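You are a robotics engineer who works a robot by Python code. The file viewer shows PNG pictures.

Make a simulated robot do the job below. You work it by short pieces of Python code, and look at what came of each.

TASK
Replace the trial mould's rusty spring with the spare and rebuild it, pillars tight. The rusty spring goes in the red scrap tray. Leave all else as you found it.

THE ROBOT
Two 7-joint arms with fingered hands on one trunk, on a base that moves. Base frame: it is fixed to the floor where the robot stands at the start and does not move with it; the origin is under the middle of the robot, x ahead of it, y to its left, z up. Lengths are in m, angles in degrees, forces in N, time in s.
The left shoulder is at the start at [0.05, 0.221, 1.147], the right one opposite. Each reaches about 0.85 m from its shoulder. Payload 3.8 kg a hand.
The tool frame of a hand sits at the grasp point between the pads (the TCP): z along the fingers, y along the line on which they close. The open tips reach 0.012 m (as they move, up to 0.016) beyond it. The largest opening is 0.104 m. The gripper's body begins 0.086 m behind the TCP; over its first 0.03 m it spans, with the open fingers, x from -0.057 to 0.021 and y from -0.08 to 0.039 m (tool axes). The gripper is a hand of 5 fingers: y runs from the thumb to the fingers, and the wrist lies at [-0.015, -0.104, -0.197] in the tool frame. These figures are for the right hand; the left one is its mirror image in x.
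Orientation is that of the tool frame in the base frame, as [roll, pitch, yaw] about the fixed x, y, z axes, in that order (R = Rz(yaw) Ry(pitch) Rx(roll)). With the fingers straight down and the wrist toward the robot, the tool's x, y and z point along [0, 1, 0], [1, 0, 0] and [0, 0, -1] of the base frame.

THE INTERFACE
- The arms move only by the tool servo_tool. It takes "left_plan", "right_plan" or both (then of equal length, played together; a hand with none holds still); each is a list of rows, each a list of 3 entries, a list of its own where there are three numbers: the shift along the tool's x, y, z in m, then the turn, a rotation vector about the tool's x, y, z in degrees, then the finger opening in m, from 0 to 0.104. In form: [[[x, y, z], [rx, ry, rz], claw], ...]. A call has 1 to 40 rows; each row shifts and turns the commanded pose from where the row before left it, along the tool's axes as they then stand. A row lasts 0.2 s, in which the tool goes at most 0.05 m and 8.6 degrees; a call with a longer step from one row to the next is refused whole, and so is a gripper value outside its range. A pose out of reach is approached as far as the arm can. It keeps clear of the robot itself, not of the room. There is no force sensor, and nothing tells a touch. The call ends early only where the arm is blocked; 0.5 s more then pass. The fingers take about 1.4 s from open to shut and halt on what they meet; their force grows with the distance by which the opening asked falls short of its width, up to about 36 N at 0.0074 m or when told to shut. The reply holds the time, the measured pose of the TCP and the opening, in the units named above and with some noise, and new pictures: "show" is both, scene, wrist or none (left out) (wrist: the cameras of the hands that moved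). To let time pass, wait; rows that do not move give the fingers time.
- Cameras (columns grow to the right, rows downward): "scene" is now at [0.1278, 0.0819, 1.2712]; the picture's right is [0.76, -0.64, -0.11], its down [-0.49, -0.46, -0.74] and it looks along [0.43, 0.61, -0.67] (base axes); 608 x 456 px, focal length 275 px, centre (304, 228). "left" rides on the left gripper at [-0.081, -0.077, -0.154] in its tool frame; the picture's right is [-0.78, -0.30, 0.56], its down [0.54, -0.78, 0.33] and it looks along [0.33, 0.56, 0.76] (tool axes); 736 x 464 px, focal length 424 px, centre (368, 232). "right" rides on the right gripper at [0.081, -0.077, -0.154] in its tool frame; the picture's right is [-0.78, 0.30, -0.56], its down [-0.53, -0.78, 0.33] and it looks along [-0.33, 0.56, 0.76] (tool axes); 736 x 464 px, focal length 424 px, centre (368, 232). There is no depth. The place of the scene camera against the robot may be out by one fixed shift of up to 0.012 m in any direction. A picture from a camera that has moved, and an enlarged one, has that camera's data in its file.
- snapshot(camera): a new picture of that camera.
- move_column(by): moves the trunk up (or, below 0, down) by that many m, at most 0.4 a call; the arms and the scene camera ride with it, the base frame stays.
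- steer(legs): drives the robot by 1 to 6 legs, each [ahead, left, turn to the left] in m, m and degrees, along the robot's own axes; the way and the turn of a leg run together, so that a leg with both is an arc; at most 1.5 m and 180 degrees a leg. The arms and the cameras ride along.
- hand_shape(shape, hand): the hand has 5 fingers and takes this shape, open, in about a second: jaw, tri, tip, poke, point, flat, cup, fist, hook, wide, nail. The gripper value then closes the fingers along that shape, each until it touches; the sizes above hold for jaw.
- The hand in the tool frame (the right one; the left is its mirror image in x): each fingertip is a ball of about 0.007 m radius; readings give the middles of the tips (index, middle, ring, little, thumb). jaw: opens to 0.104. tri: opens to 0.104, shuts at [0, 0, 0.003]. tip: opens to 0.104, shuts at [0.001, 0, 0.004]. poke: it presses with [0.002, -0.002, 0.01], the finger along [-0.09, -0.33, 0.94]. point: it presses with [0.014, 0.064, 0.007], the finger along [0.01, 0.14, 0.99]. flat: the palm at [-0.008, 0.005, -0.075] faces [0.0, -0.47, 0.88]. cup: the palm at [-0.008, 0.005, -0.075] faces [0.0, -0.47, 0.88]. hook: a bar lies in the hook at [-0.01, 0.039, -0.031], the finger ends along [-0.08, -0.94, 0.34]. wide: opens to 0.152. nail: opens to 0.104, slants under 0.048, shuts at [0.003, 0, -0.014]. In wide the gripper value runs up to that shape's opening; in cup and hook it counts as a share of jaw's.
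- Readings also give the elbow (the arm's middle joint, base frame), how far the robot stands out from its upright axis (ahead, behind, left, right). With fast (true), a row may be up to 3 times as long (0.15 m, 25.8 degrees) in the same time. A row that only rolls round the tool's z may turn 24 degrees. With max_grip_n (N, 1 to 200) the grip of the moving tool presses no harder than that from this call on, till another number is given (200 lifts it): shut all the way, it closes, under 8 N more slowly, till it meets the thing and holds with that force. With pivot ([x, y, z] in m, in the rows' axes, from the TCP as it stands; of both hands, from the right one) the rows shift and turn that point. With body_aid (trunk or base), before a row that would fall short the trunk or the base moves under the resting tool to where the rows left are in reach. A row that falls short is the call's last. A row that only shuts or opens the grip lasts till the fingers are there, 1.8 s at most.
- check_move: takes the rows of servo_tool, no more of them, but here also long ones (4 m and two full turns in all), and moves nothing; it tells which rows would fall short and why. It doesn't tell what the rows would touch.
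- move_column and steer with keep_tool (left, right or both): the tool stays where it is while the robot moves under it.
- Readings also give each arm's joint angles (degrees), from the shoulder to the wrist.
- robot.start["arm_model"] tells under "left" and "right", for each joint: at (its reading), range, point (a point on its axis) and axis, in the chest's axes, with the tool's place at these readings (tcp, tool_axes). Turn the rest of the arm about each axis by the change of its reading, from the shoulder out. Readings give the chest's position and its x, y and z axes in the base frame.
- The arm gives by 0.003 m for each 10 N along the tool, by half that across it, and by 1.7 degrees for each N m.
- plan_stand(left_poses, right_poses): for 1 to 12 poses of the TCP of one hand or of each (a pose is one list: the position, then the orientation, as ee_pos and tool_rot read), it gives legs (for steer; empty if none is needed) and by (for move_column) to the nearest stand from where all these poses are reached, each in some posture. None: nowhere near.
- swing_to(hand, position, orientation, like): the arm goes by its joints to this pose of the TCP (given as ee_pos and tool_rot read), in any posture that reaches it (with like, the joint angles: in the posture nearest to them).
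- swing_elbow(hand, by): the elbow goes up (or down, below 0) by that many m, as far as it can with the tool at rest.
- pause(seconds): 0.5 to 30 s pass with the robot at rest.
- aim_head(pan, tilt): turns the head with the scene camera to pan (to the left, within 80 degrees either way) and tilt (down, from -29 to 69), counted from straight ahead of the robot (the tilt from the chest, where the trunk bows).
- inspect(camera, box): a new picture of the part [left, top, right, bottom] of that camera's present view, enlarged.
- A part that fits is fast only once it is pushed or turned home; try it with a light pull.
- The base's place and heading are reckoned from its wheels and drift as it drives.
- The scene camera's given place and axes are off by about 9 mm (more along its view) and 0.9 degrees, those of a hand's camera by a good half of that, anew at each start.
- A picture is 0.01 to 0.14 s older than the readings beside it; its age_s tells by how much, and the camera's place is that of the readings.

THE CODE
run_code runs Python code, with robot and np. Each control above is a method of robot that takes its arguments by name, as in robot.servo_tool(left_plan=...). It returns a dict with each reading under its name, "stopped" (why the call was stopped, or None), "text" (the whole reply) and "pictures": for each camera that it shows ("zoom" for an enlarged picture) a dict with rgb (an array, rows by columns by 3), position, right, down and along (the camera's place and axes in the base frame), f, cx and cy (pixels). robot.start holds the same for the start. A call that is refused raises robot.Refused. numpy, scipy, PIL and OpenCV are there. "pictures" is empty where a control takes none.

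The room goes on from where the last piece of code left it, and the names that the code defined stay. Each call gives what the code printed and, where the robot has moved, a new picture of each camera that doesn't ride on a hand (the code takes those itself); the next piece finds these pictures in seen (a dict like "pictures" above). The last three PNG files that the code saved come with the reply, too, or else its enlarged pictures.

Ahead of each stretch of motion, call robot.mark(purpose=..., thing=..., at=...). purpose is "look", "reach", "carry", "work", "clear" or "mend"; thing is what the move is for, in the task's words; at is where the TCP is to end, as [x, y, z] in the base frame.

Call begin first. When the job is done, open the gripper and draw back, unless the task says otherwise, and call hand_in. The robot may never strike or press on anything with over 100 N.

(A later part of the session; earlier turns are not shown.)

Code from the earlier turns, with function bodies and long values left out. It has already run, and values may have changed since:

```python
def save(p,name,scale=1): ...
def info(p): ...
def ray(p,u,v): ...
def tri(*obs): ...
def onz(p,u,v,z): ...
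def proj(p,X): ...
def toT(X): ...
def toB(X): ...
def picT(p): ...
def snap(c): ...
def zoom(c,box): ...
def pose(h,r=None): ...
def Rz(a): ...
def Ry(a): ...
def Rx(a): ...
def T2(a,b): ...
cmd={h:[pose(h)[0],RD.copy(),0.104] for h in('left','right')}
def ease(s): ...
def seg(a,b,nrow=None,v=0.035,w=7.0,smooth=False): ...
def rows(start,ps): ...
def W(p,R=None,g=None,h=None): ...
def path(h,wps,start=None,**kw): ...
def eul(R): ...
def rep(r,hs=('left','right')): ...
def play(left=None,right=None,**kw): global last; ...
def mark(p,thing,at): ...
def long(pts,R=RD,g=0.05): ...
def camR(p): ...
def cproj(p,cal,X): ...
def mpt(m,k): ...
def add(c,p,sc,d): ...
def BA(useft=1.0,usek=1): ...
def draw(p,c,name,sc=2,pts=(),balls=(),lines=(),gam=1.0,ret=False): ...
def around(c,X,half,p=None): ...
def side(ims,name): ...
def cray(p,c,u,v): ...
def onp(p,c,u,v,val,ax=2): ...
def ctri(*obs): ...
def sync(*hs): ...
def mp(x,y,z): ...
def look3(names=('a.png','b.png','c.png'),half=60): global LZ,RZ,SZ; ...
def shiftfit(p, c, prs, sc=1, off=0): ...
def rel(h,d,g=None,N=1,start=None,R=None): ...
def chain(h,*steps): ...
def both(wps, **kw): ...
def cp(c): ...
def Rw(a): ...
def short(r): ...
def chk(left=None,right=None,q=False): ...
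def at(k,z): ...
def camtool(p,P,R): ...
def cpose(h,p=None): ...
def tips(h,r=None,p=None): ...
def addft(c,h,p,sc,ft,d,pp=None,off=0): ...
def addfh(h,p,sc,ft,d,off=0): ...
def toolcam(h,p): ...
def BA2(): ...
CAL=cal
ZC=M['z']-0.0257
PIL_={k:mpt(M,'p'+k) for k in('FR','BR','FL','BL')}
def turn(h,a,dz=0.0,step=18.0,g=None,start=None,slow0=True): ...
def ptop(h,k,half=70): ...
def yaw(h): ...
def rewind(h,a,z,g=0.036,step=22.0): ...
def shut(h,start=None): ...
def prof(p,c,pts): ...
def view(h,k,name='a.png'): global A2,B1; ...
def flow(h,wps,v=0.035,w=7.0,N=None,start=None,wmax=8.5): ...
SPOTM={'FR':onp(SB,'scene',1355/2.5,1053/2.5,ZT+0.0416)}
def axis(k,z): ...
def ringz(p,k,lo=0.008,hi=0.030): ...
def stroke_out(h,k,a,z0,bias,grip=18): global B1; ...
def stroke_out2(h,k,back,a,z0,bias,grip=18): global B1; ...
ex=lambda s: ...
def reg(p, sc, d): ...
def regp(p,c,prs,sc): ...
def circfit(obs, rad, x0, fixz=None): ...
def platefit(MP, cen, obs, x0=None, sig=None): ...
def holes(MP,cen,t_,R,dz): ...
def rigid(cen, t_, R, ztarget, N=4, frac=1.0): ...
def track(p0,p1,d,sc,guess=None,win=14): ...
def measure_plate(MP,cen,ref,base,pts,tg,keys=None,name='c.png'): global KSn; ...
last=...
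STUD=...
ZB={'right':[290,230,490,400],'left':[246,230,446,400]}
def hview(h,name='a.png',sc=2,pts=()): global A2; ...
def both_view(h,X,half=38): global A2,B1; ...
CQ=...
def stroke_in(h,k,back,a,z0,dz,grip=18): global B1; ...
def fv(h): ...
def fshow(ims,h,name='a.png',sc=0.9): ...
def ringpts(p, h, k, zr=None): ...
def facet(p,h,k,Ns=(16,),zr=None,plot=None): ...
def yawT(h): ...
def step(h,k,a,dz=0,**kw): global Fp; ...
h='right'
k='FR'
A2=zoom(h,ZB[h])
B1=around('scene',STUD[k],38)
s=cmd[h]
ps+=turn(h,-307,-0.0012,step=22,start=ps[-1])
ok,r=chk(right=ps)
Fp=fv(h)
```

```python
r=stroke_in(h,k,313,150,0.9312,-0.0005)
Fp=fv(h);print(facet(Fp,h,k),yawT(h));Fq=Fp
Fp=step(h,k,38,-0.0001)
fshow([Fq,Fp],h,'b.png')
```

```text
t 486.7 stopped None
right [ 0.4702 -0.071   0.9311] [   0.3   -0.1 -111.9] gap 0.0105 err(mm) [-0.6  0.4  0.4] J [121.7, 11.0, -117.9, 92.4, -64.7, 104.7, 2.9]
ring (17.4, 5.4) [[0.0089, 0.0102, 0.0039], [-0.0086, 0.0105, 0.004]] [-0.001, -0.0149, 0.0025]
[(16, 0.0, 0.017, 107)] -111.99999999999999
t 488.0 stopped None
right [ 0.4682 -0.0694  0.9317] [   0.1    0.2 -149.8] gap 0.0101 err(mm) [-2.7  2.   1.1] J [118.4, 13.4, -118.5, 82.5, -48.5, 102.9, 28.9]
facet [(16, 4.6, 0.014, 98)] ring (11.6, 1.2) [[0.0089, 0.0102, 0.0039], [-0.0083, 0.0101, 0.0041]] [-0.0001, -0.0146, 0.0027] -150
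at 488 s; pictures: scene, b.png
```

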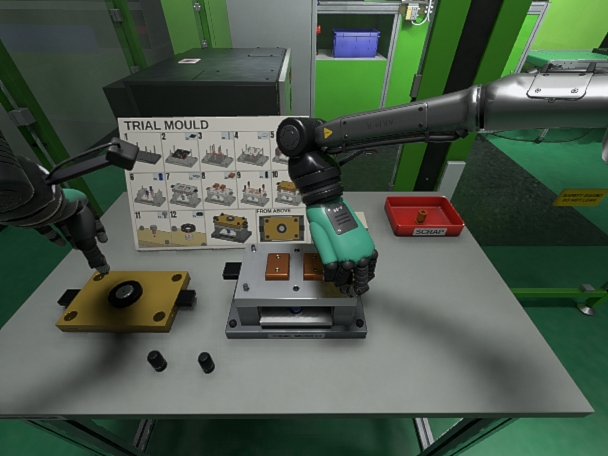

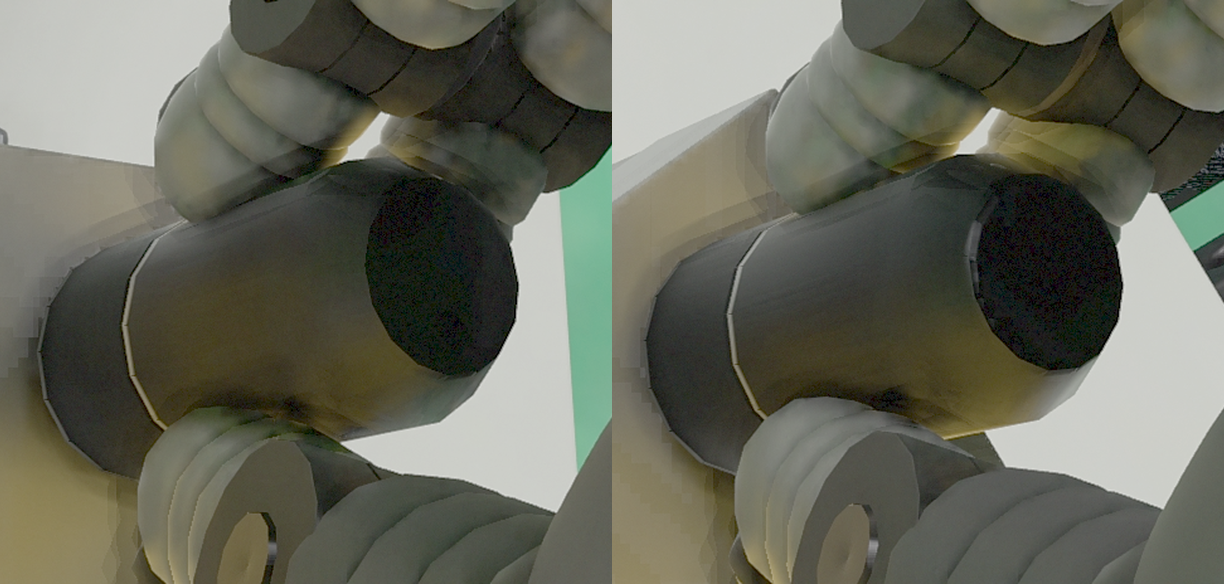

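```python
Fq=Fp;Fp=step(h,k,52,-0.0002)
fshow([Fq,Fp],h,'b.png')
```

```text
t 489.6 stopped None
right [ 0.4696 -0.0705  0.9312] [ -0.3   0.2 157.9] gap 0.01 err(mm) [-1.2  0.9  0.8] J [119.6, 25.7, -121.1, 86.1, -33.0, 83.9, 65.7]
facet [(16, 17.5, 0.014, 84)] ring (17.5, 6.5) [[0.0086, 0.0128, 0.0042], [-0.0083, 0.0101, 0.0041]] [0.0011, -0.0152, 0.0031] 158
at 490 s; pictures: scene, b.png
```

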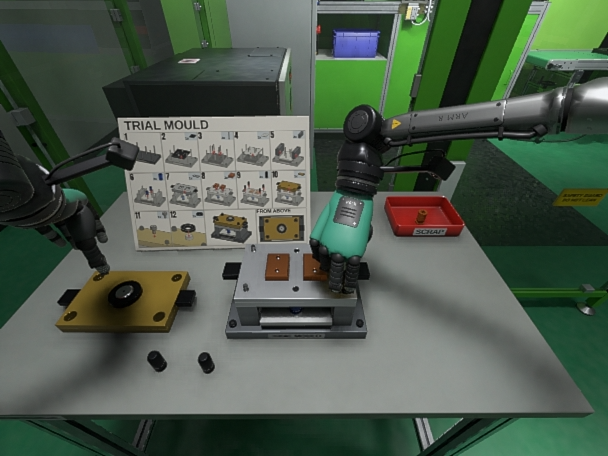

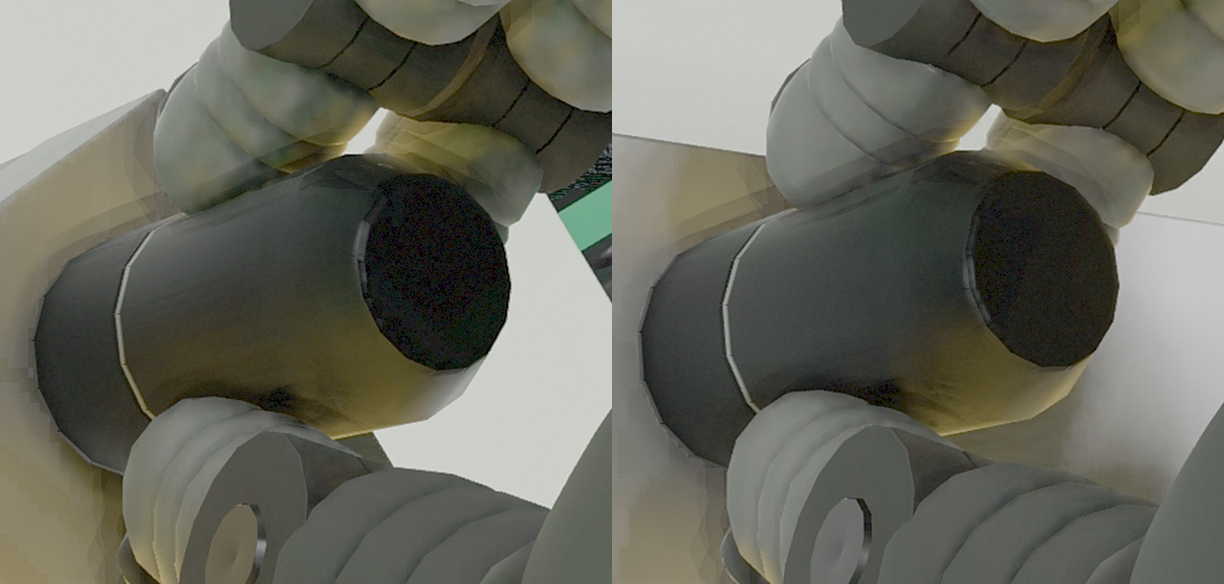

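```python
Fq=Fp;Fp=step(h,k,38,-0.0001)
fshow([Fq,Fp],h,'b.png')
```

```text
t 495.0 stopped None
right [ 0.4716 -0.0707  0.931 ] [  0.1  -0.2 120.3] gap 0.0109 err(mm) [0.8 0.6 0.7] J [126.3, 37.0, -127.2, 99.3, -29.7, 60.4, 93.0]
facet [(16, 6.8, 0.014, 91)] ring (15.9, 2.9) [[0.0086, 0.0128, 0.0042], [-0.0093, 0.0113, 0.0035]] [-0.0006, -0.0138, 0.0005] 120
at 495 s; pictures: scene, b.png
```

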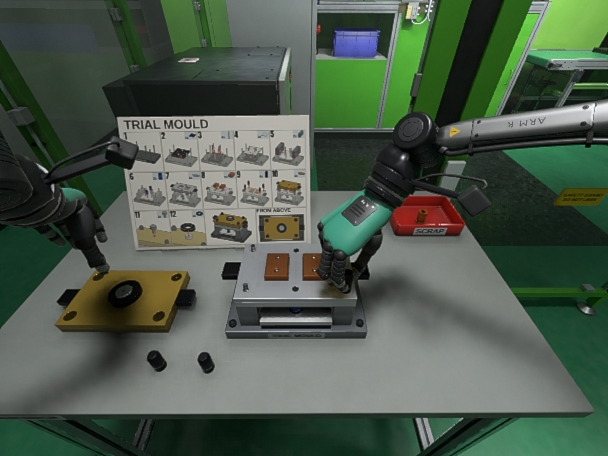

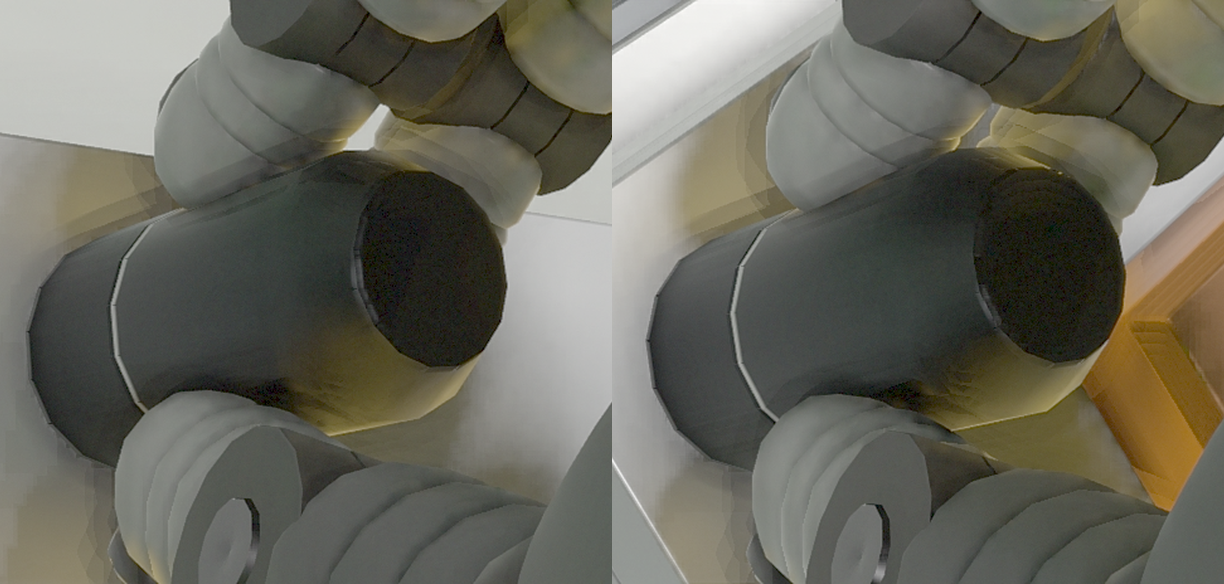

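```python
Fq=Fp;Fp=step(h,k,36,-0.0001)
fshow([Fq,Fp],h,'b.png')
```

```text
t 496.2 stopped None
right [ 0.4691 -0.0725  0.9321] [-0.  -0.3 83.9] gap 0.0107 err(mm) [-1.7 -1.1  1.9] J [130.7, 48.4, -128.7, 115.6, -50.4, 38.2, 137.7]
facet [(16, 5.2, 0.016, 99)] ring (13.4, 30.0) [[0.0091, 0.0111, 0.0032], [-0.0095, 0.0125, 0.0043]] [-0.0028, -0.014, 0.0024] 84
at 496 s; pictures: scene, b.png
```

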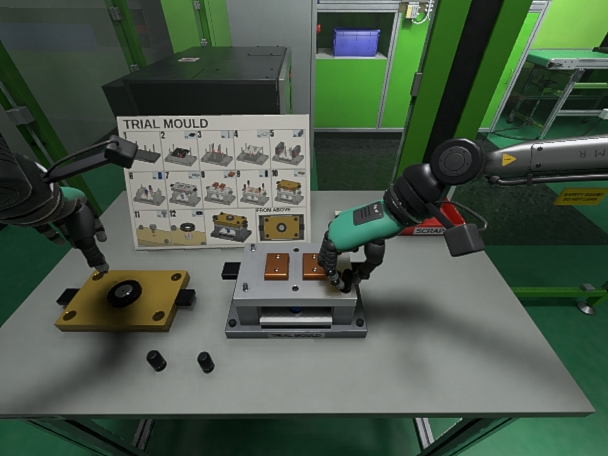

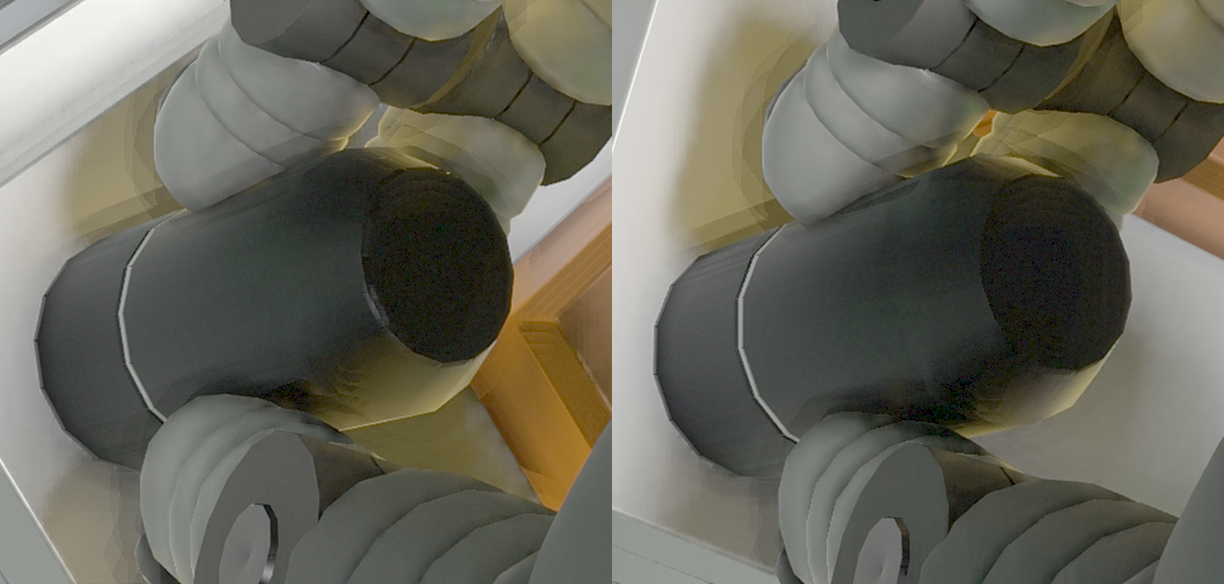

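```python
ps=rewind(h,85,0.9308,g=0.033);ps+=shut(h,ps[-1]);ps+=turn(h,-20,0,step=12,start=ps[-1])
r=play(right=ps,max_grip_n=20)
Fq=Fp;Fp=fv(h);print(facet(Fp,h,k),r['right_fingertips'],yawT(h))
fshow([Fq,Fp],h,'b.png')
```

```text
t 501.1 stopped None
right [ 0.4696 -0.0729  0.9342] [  0.1   0.1 149.1] gap 0.011 err(mm) [-1.3 -1.5  3.4] J [112.3, 32.1, -110.7, 88.6, -40.7, 83.5, 77.6]
[(16, 4.9, 0.016, 113)] [[0.0088, 0.01, 0.0032], [-0.0081, 0.013, 0.0039], [-0.0239, -0.0055, -0.0642], [-0.0361, -0.007, -0.0699], [-0.0044, -0.014, 0.0021]] 149.00000000000003
at 501 s; pictures: scene, b.png
```

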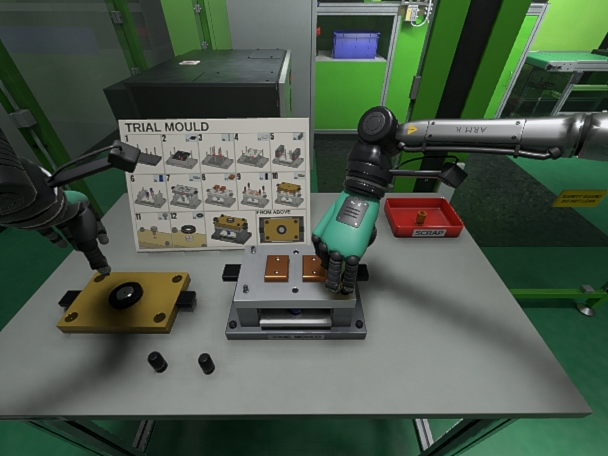

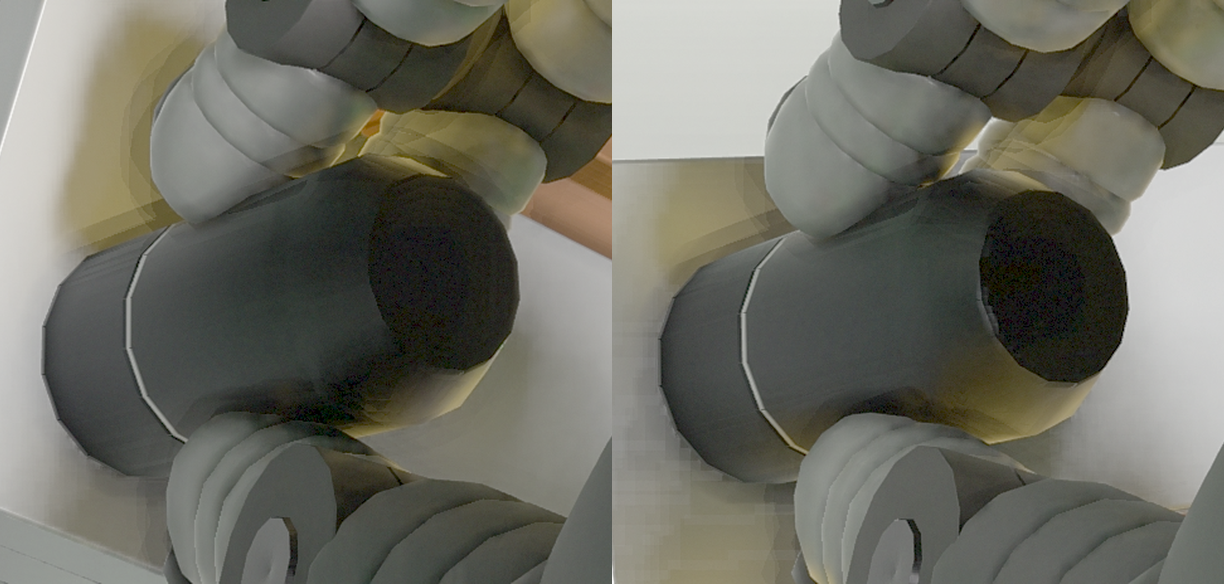

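```python
Fq=Fp;Fp=step(h,k,16)
fshow([Fq,Fp],h,'b.png')
```

```text
t 502.2 stopped None
right [ 0.4698 -0.0727  0.9342] [ -0.1  -0.2 133.3] gap 0.0112 err(mm) [-1.1 -1.3  3.4] J [113.9, 37.3, -112.7, 93.8, -39.7, 73.6, 89.1]
facet [(16, 18.8, 0.016, 115)] ring (11.8, 10.6) [[0.0088, 0.01, 0.0032], [-0.0081, 0.013, 0.0039]] [-0.0038, -0.0123, 0.0022] 133
at 502 s; pictures: scene, b.png
```

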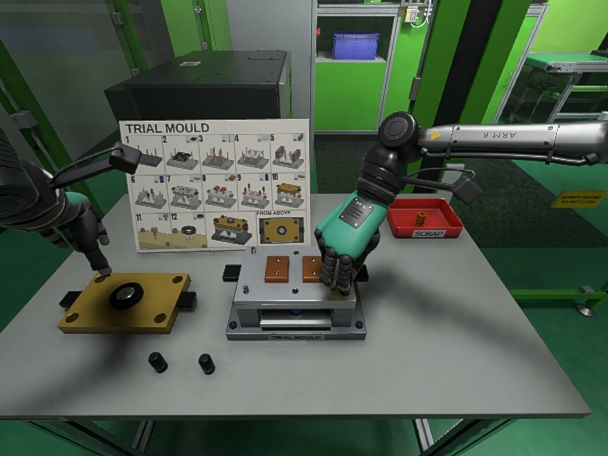

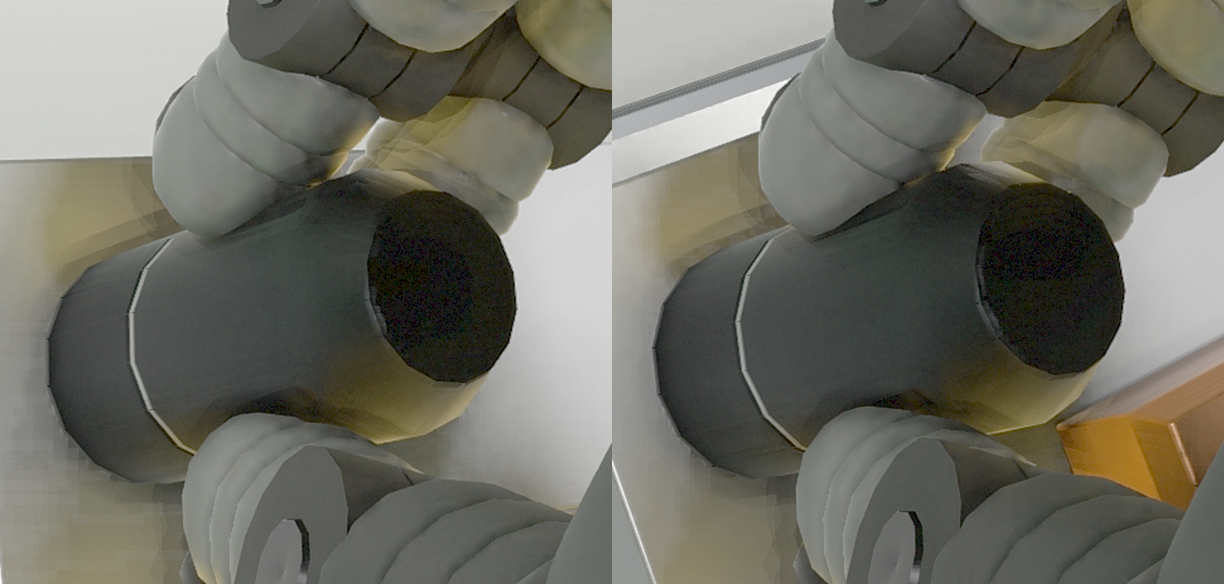

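```python
Fq=Fp;Fp=step(h,k,18)
fshow([Fq,Fp],h,'b.png')
```

```text
t 503.3 stopped None
right [ 0.4716 -0.0718  0.9345] [ -0.5   0.1 115.5] gap 0.0103 err(mm) [ 0.7 -0.4  3.7] J [116.9, 43.1, -115.2, 101.4, -42.0, 61.3, 104.4]
facet [(16, 11.8, 0.018, 120)] ring (19.4, 2.8) [[0.0088, 0.0111, 0.0041], [-0.0091, 0.0103, 0.0032]] [-0.0038, -0.0123, 0.0022] 115
at 503 s; pictures: scene, b.png
```

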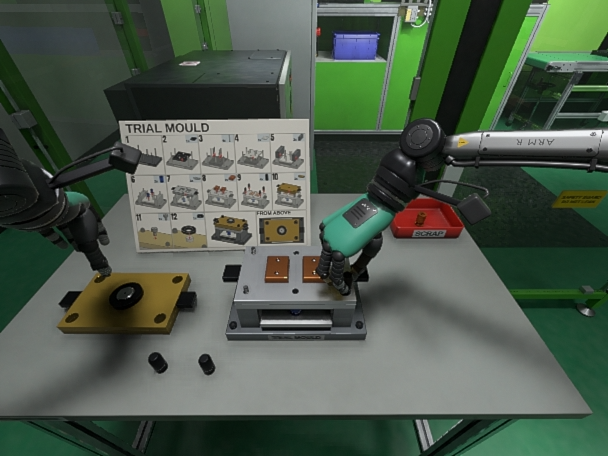

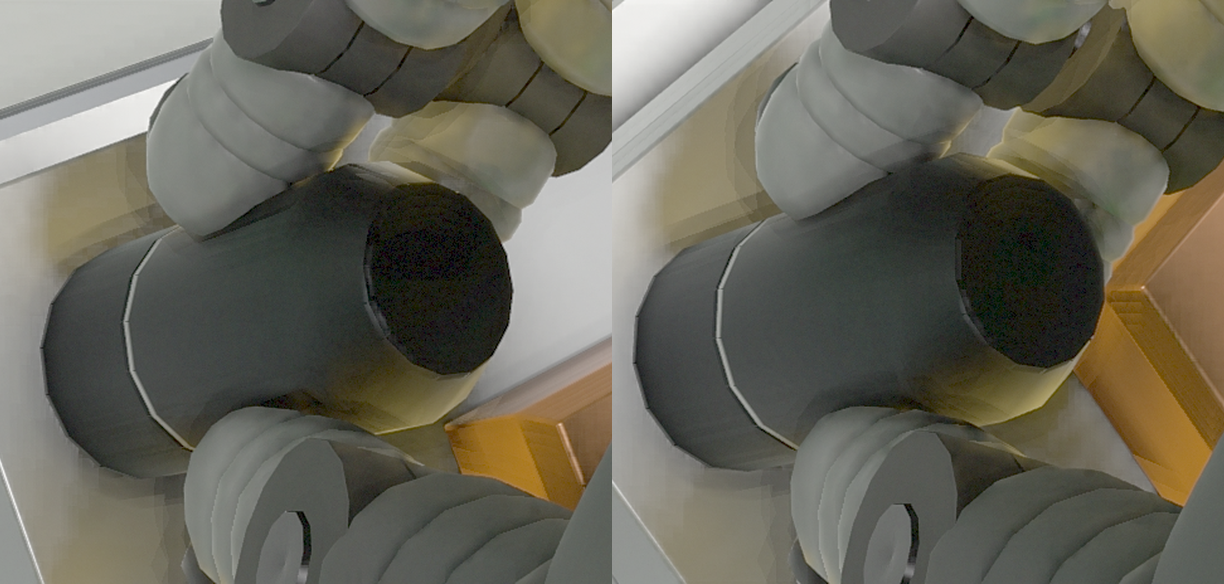

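```python
Fq=Fp;Fp=step(h,k,17)
fshow([Fq,Fp],h,'b.png')
```

```text
t 504.4 stopped None
right [ 0.4722 -0.0706  0.9338] [-0.1 -0.3 98.2] gap 0.0103 err(mm) [1.3 0.8 3. ] J [121.1, 47.5, -119.4, 108.6, -46.5, 49.6, 121.3]
facet [(16, 5.6, 0.017, 124)] ring (13.1, 26.9) [[0.0086, 0.0123, 0.0044], [-0.0085, 0.0103, 0.0025]] [-0.0053, -0.0134, 0.0012] 98
at 504 s; pictures: scene, b.png
```

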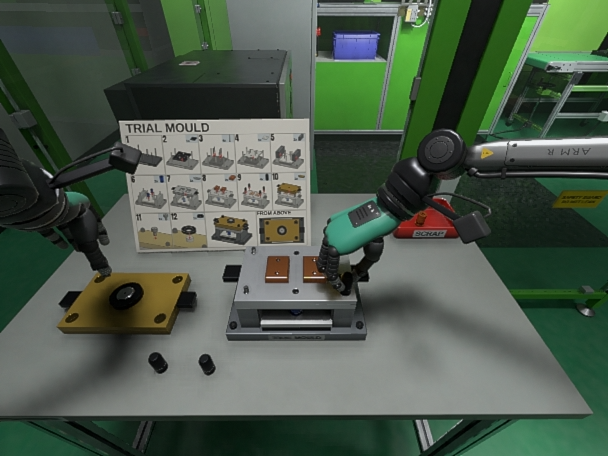

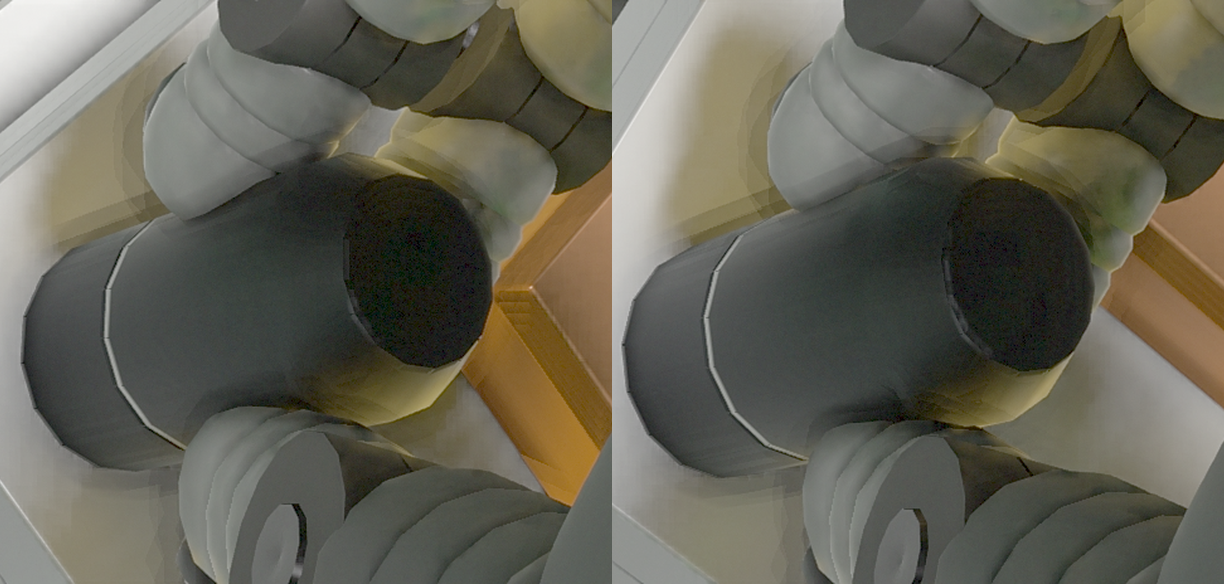

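```python
import linecache
Fq=Fp;Fp=step(h,k,18)
fshow([Fq,Fp],h,'b.png');print(last['right joints allow a turn about the tool\'s z of'])
```

```text
t 505.5 stopped None
right [ 0.4735 -0.0727  0.933 ] [-0.3 -0.5 80.1] gap 0.0097 err(mm) [ 2.6 -1.3  2.2] J [131.7, 48.7, -129.7, 116.9, -53.7, 35.6, 143.5]
facet [(16, 5.5, 0.019, 115)] ring (13.2, 33.8) [[0.0089, 0.0116, 0.0051], [-0.0082, 0.0094, 0.002]] [-0.0062, -0.0121, 0.0012] 80
[10.0, -340.0]
at 506 s; pictures: scene, b.png
```

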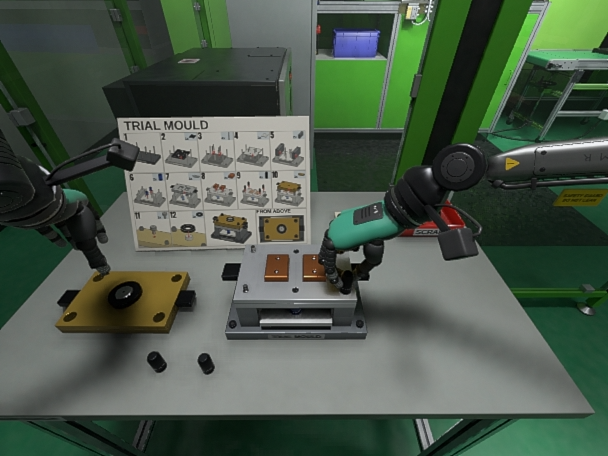

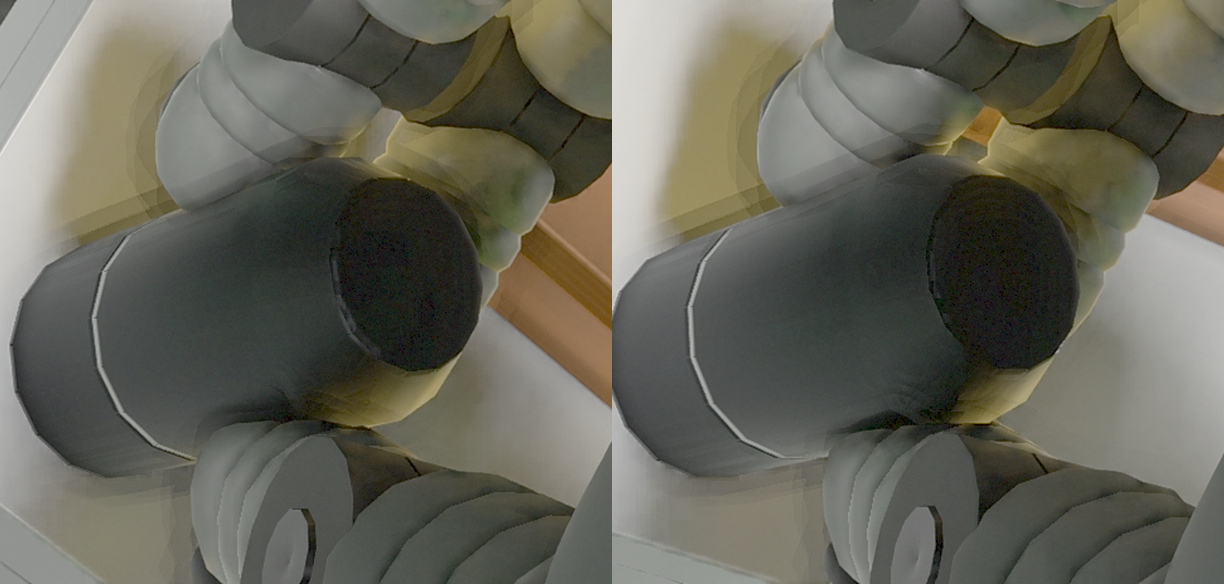

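```python
mark('clear','front right pillar',axis(k,0.975))
ps=chain(h,((0,0,0),0.034,1),((0,0,0.018),0.036,1),((0,0,0.026),0.036,2))
r=play(right=ps)
Fa=around(h,at(k,0.93),48);print(facet(Fa,h,k),r['right_fingertips'])
B1=around('scene',at(k,0.93),38);print(ringz(B1,k,0.011,0.024))
side([draw(Fa,h,0,1.25,gam=.5,ret=1),draw(B1,'scene',0,1.27,gam=.6,pts=[PIL_[k]],ret=1)],'a.png')
SL=around('scene',(SPOTM['BL']+SPOTM['FL'])/2,38);draw(SL,'scene','b.png',2,gam=.6,pts=[SPOTM['BL'],SPOTM['FL']])
```

```text
t 508.3 stopped None
right [ 0.4718 -0.0709  0.9757] [-0.3 -0.2 79.9] gap 0.0356 err(mm) [0.9 0.5 0.9] J [135.8, 49.5, -127.1, 116.8, -50.9, 40.8, 145.1]
[(16, 6.1, 0.017, 108)] [[0.0083, 0.0246, 0.004], [-0.0072, 0.0249, 0.0043], [-0.0249, -0.007, -0.0566], [-0.0363, -0.0092, -0.0613], [-0.0007, -0.0261, 0.003]]
(13.4, 31.6)
at 508 s; pictures: scene, a.png, b.png
```

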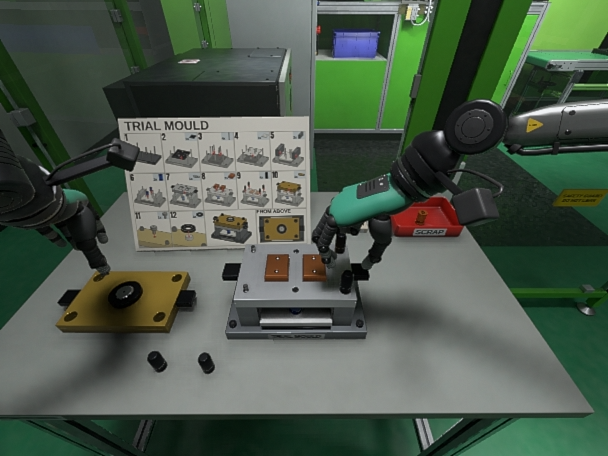

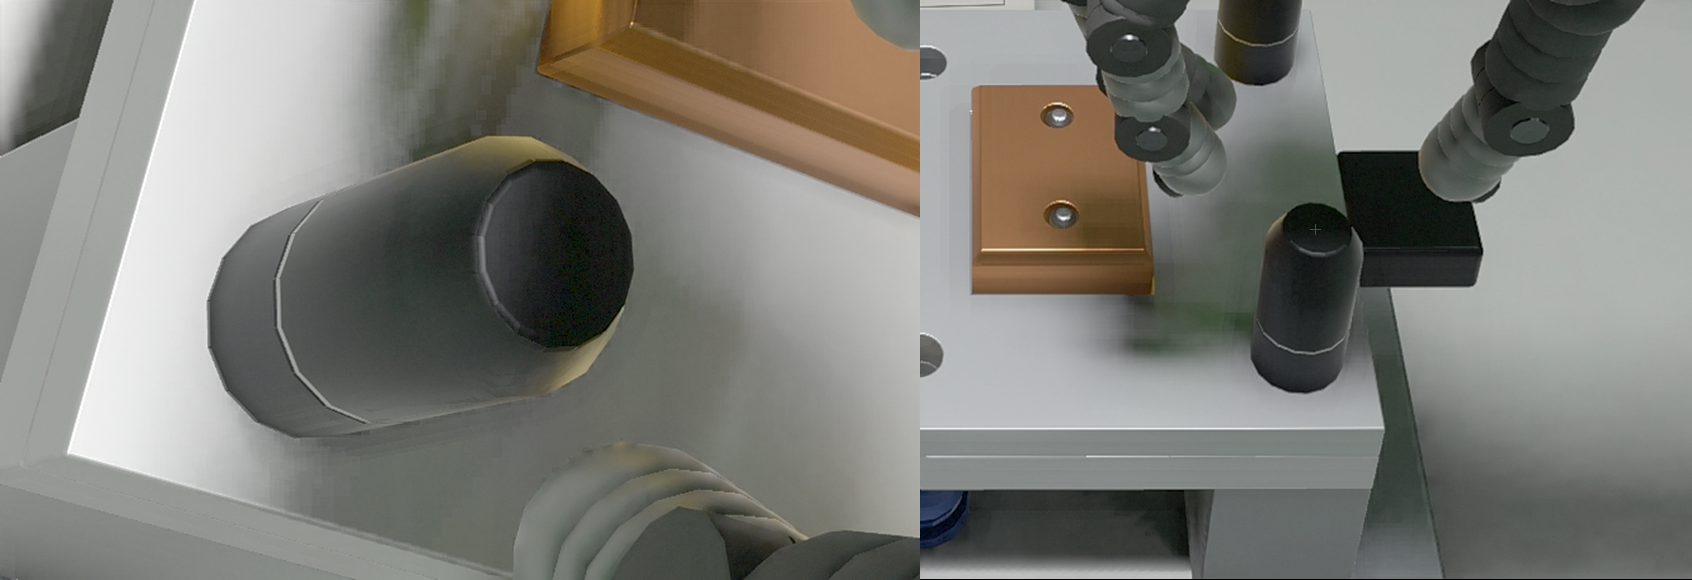

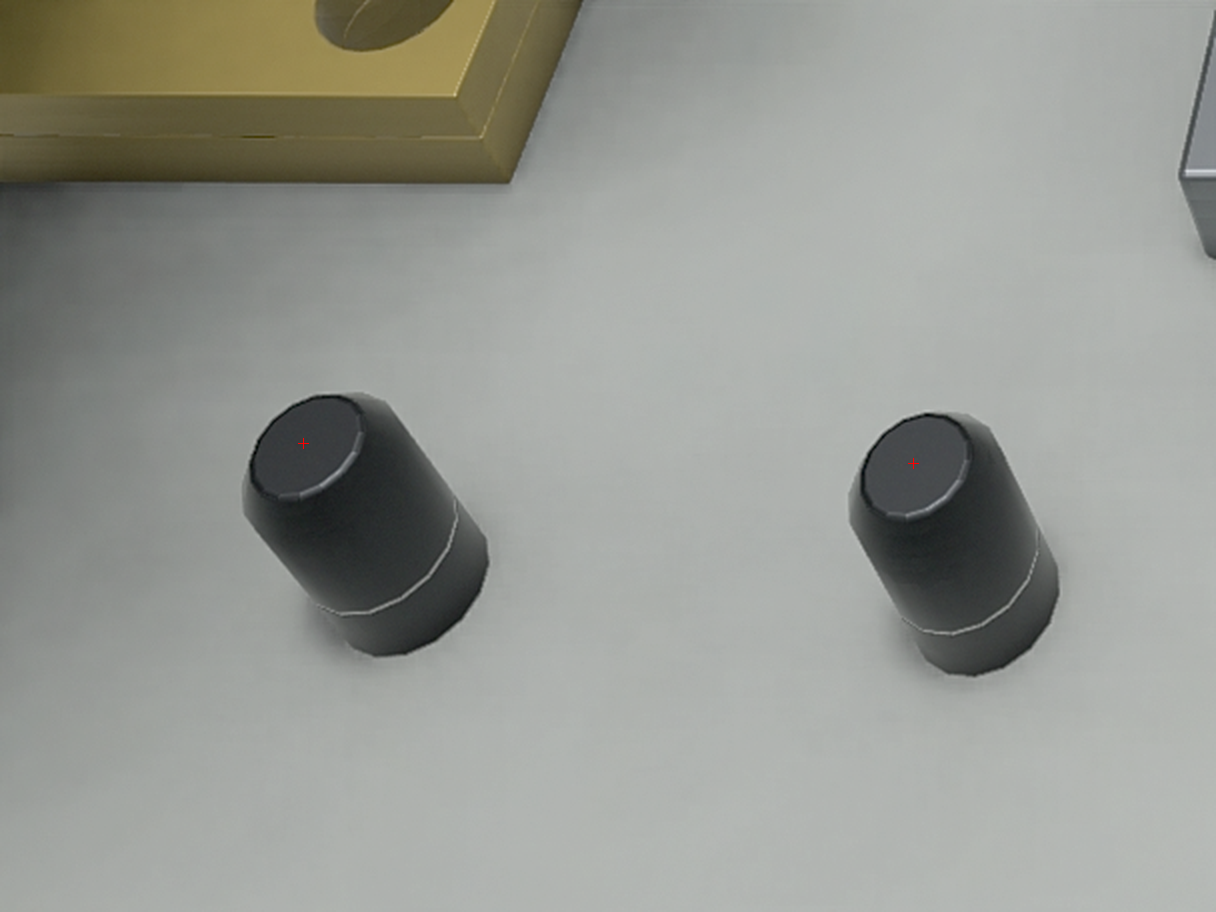

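```python
for kk,uv in(('BL',(307,447)),('FL',(915,466))):print(kk,onp(SL,'scene',uv[0]/2,uv[1]/2,0.8433))
h='left';k='BL';S_=SPOTM[k]
mark('reach','back left pillar',[S_[0],S_[1],0.8245])
r=robot.hand_shape(shape='tri',hand='left');last=r;cmd['left'][2]=0.104
pr=flow('right',[((0.478,-0.11,0.985),Rw(-215),0.04),((0.50,-0.18,0.985),Rw(-130),0.045),((0.515,-0.24,0.982),Rw(-50),0.05),((0.52,-0.26,0.98),Rw(0),0.05)],v=0.035,w=8.2,wmax=8.55)
pl=flow('left',[((0.44,0.27,0.945),Rw(52),0.06),((S_[0]+0.003,S_[1]+0.002,0.888),Rw(68),0.04),((S_[0],S_[1],0.862),Rw(70),0.04)],v=0.02,w=5)
print(len(pr),len(pl))
pl=[cmd['left']]*0+pl
ok,r=chk(left=pl,right=pr)
if ok and len(pr)<=40:
    play(left=pl,right=pr,max_grip_n=15)
    both_view(h,S_)
```

```text
BL [0.394  0.2341 0.8433]
FL [0.3913 0.1539 0.8433]
37 11
every row is in reach
t 517.2 stopped None
left [0.3942 0.2332 0.8637] [ 0.1  0.1 69.8] gap 0.0394 err(mm) [-0.2 -1.5  1.7] J [91.7, 59.0, -100.4, 139.0, 56.7, -114.3, 148.1]
right [ 0.5193 -0.2596  0.9807] [ 0.1 -0.1 -0.1] gap 0.0484 err(mm) [-0.7  0.4  0.7] J [136.2, 77.3, -122.5, 128.0, -111.0, 65.4, -124.4]
cam tcp [0.3941 0.2326 0.8639] [[-0.0097, 0.027, 0.004], [0.0094, 0.0274, 0.0039], [0.0246, -0.0068, -0.0549], [0.0363, -0.0087, -0.0605], [-0.0005, -0.0285, 0.0034]]
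at 517 s; pictures: scene, a.png, b.png
```

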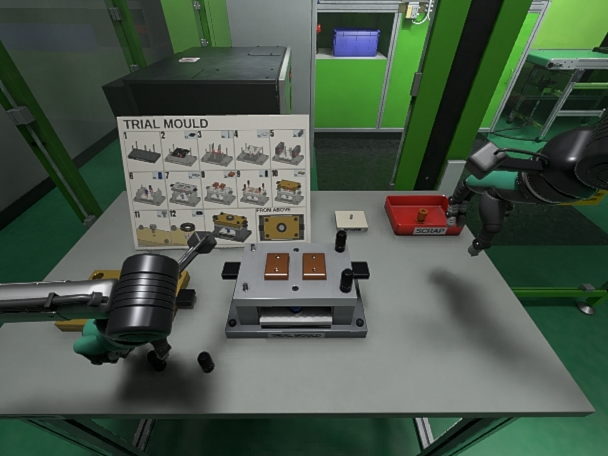

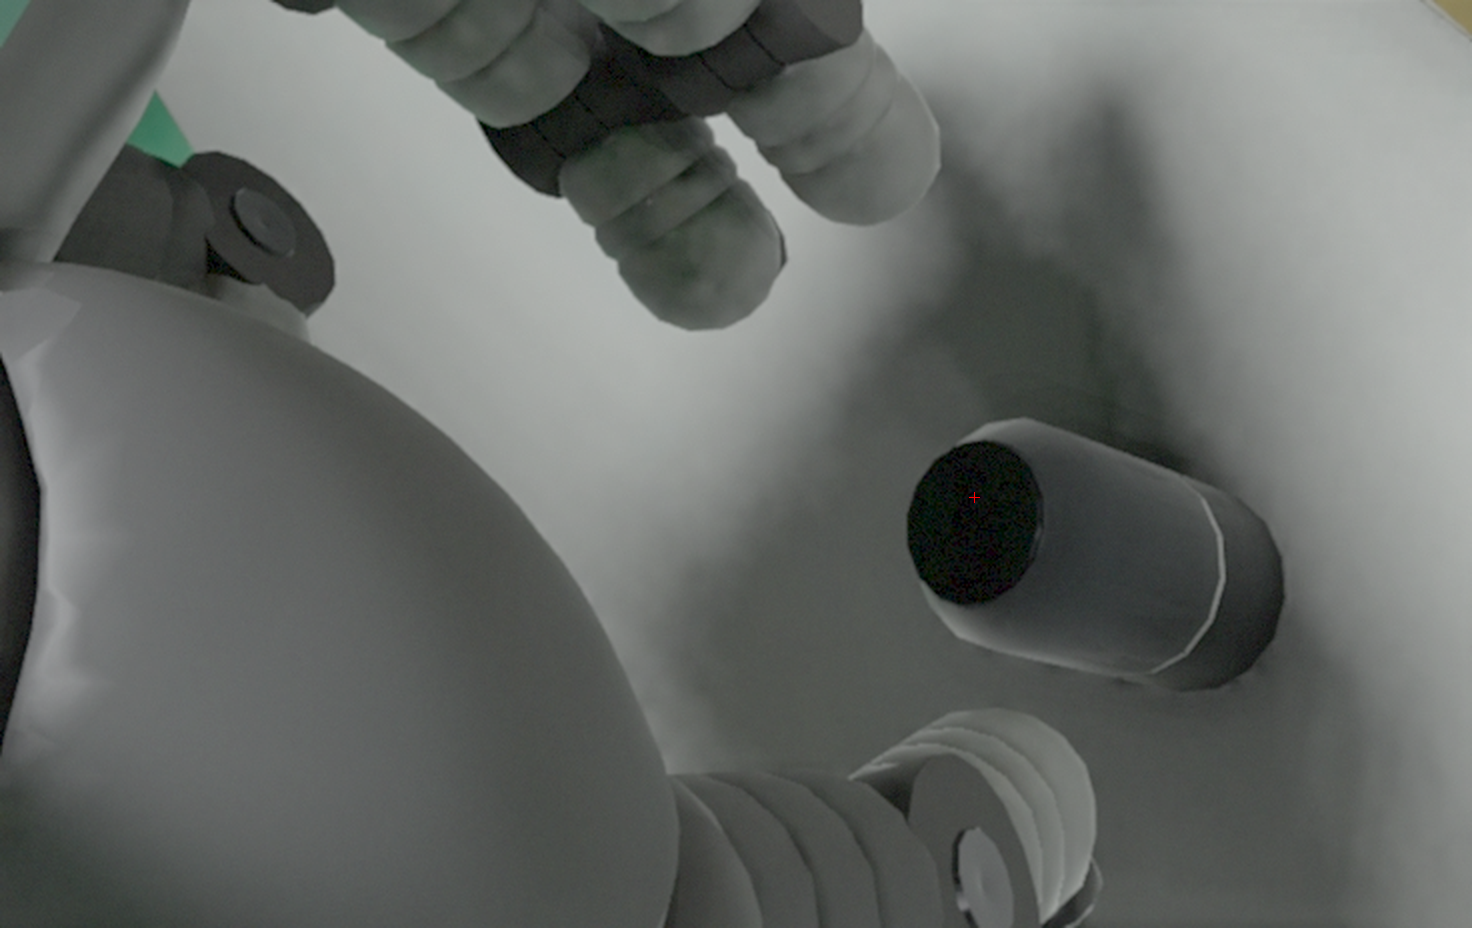

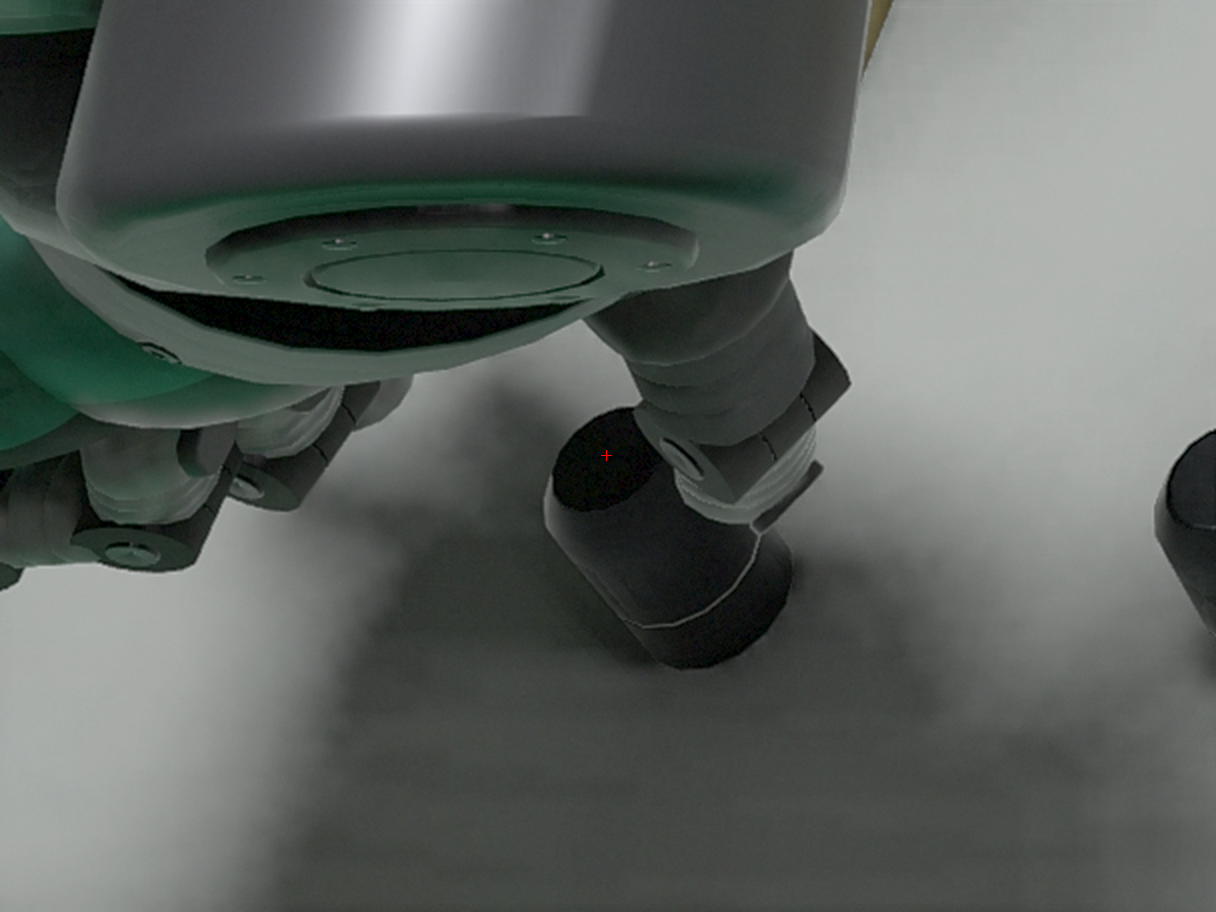

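```python
c=onp(A2,h,975/2,522/2,0.8433);print(c)
c=c+np.array([0.0002,0.0008,0])
ps=flow(h,[((c[0],c[1],0.84),None,0.038),((c[0],c[1],0.8228),None,0.034)],v=0.014)
ps+=rel(h,(0,0,0),0.03,1,start=ps[-1]);ps+=shut(h,ps[-1])
p2=flow(h,[((c[0]+0.001,c[1],0.865),None,None),((0.42,0.215,0.935),Rw(70),None),((0.50,0.14,0.975),Rw(71),None),((STUD[k][0],STUD[k][1],0.965),Rw(72),None),((STUD[k][0],STUD[k][1],0.947),Rw(72),None)],v=0.03,w=8,start=ps[-1])
ok,r=chk(left=ps+p2);print(len(ps),len(p2))
if ok:
    play(left=ps,max_grip_n=15)
    hview(h,'a.png',1.5)
```

```text
[0.3931 0.2332 0.8433]
every row is in reach
7 14
t 520.2 stopped None
left [0.3934 0.2345 0.8227] [ 0.2  0.1 69.8] gap 0.0123 err(mm) [ 0.1  0.5 -0.1] J [86.2, 57.0, -104.5, 135.2, 49.7, -110.4, 149.7]
cam tcp [0.3933 0.2317 0.8241] [[-0.0091, 0.0112, 0.0034], [0.0077, 0.0143, 0.0041], [0.0257, -0.0068, -0.0604], [0.0361, -0.007, -0.0657], [0.0001, -0.0139, 0.0036]]
at 520 s; pictures: scene, a.png
```

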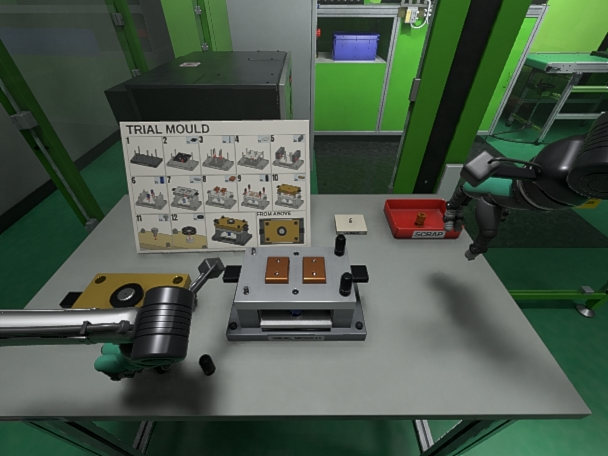

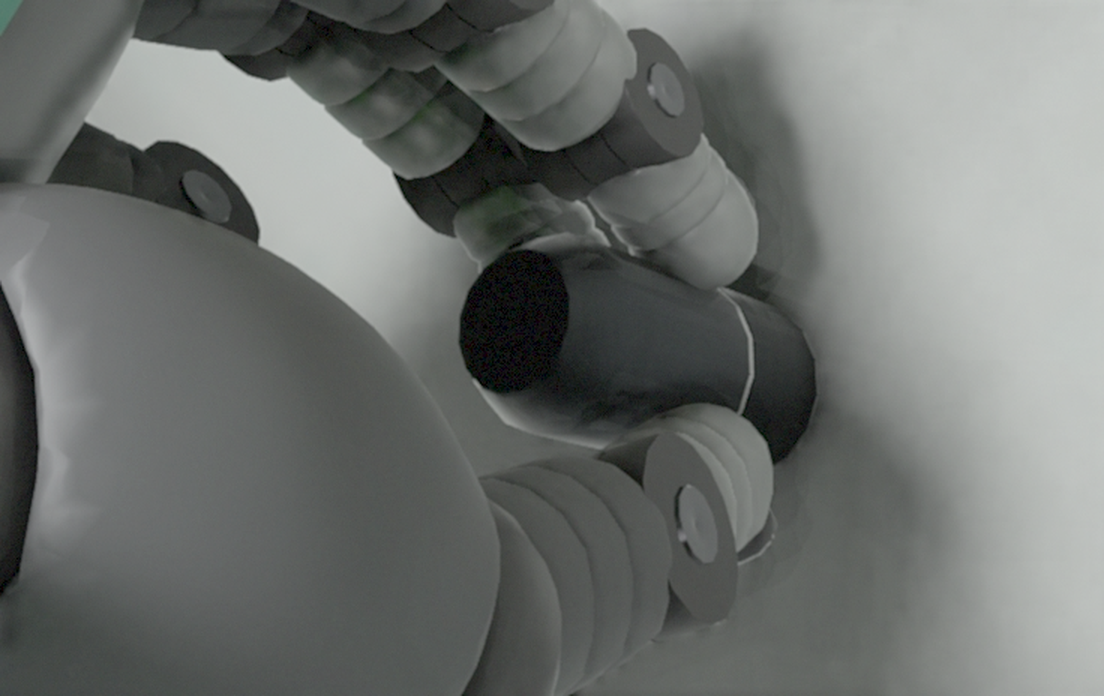

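```python
mark('carry','back left pillar',[STUD[k][0],STUD[k][1],0.937])
play(left=p2)
both_view(h,STUD[k])
for nm in CQ:
    a=np.round(cproj(A2,CAL[h],CQ[nm])*2);b=np.round(cproj(B1,CAL['scene'],CQ[nm])*2)
    print(nm,a if 0<a[0]<1472 and 0<a[1]<928 else '',b if 0<b[0]<1216 and 0<b[1]<912 else '')
```

```text
t 523.4 stopped None
left [0.5605 0.0904 0.9482] [ 0.1  0.  71.6] gap 0.0121 err(mm) [ 0.5 -0.1  1.2] J [117.2, 16.3, -113.3, 90.8, 85.5, -101.7, 140.4]
cam tcp [0.5608 0.0904 0.9486] [[-0.0091, 0.0112, 0.0034], [0.009, 0.0131, 0.0037], [0.0259, -0.0049, -0.0651], [0.0371, -0.0063, -0.0711], [-0.0016, -0.0134, 0.0025]]
cFL  
cFR  
cBL [1113.  305.] [530. 435.]
cBR  
hFL  
hFR  
hBL [1098.  559.] [616. 510.]
hBR  
hF  
hB  [1126.  514.]
tFR  
tBR  
tFL [475. 663.] [246. 812.]
tBL [650. 460.] [289. 656.]
eFL  [891. 752.]
eBL  [906. 598.]
eFR  
eBR
at 523 s; pictures: scene, a.png, b.png
```

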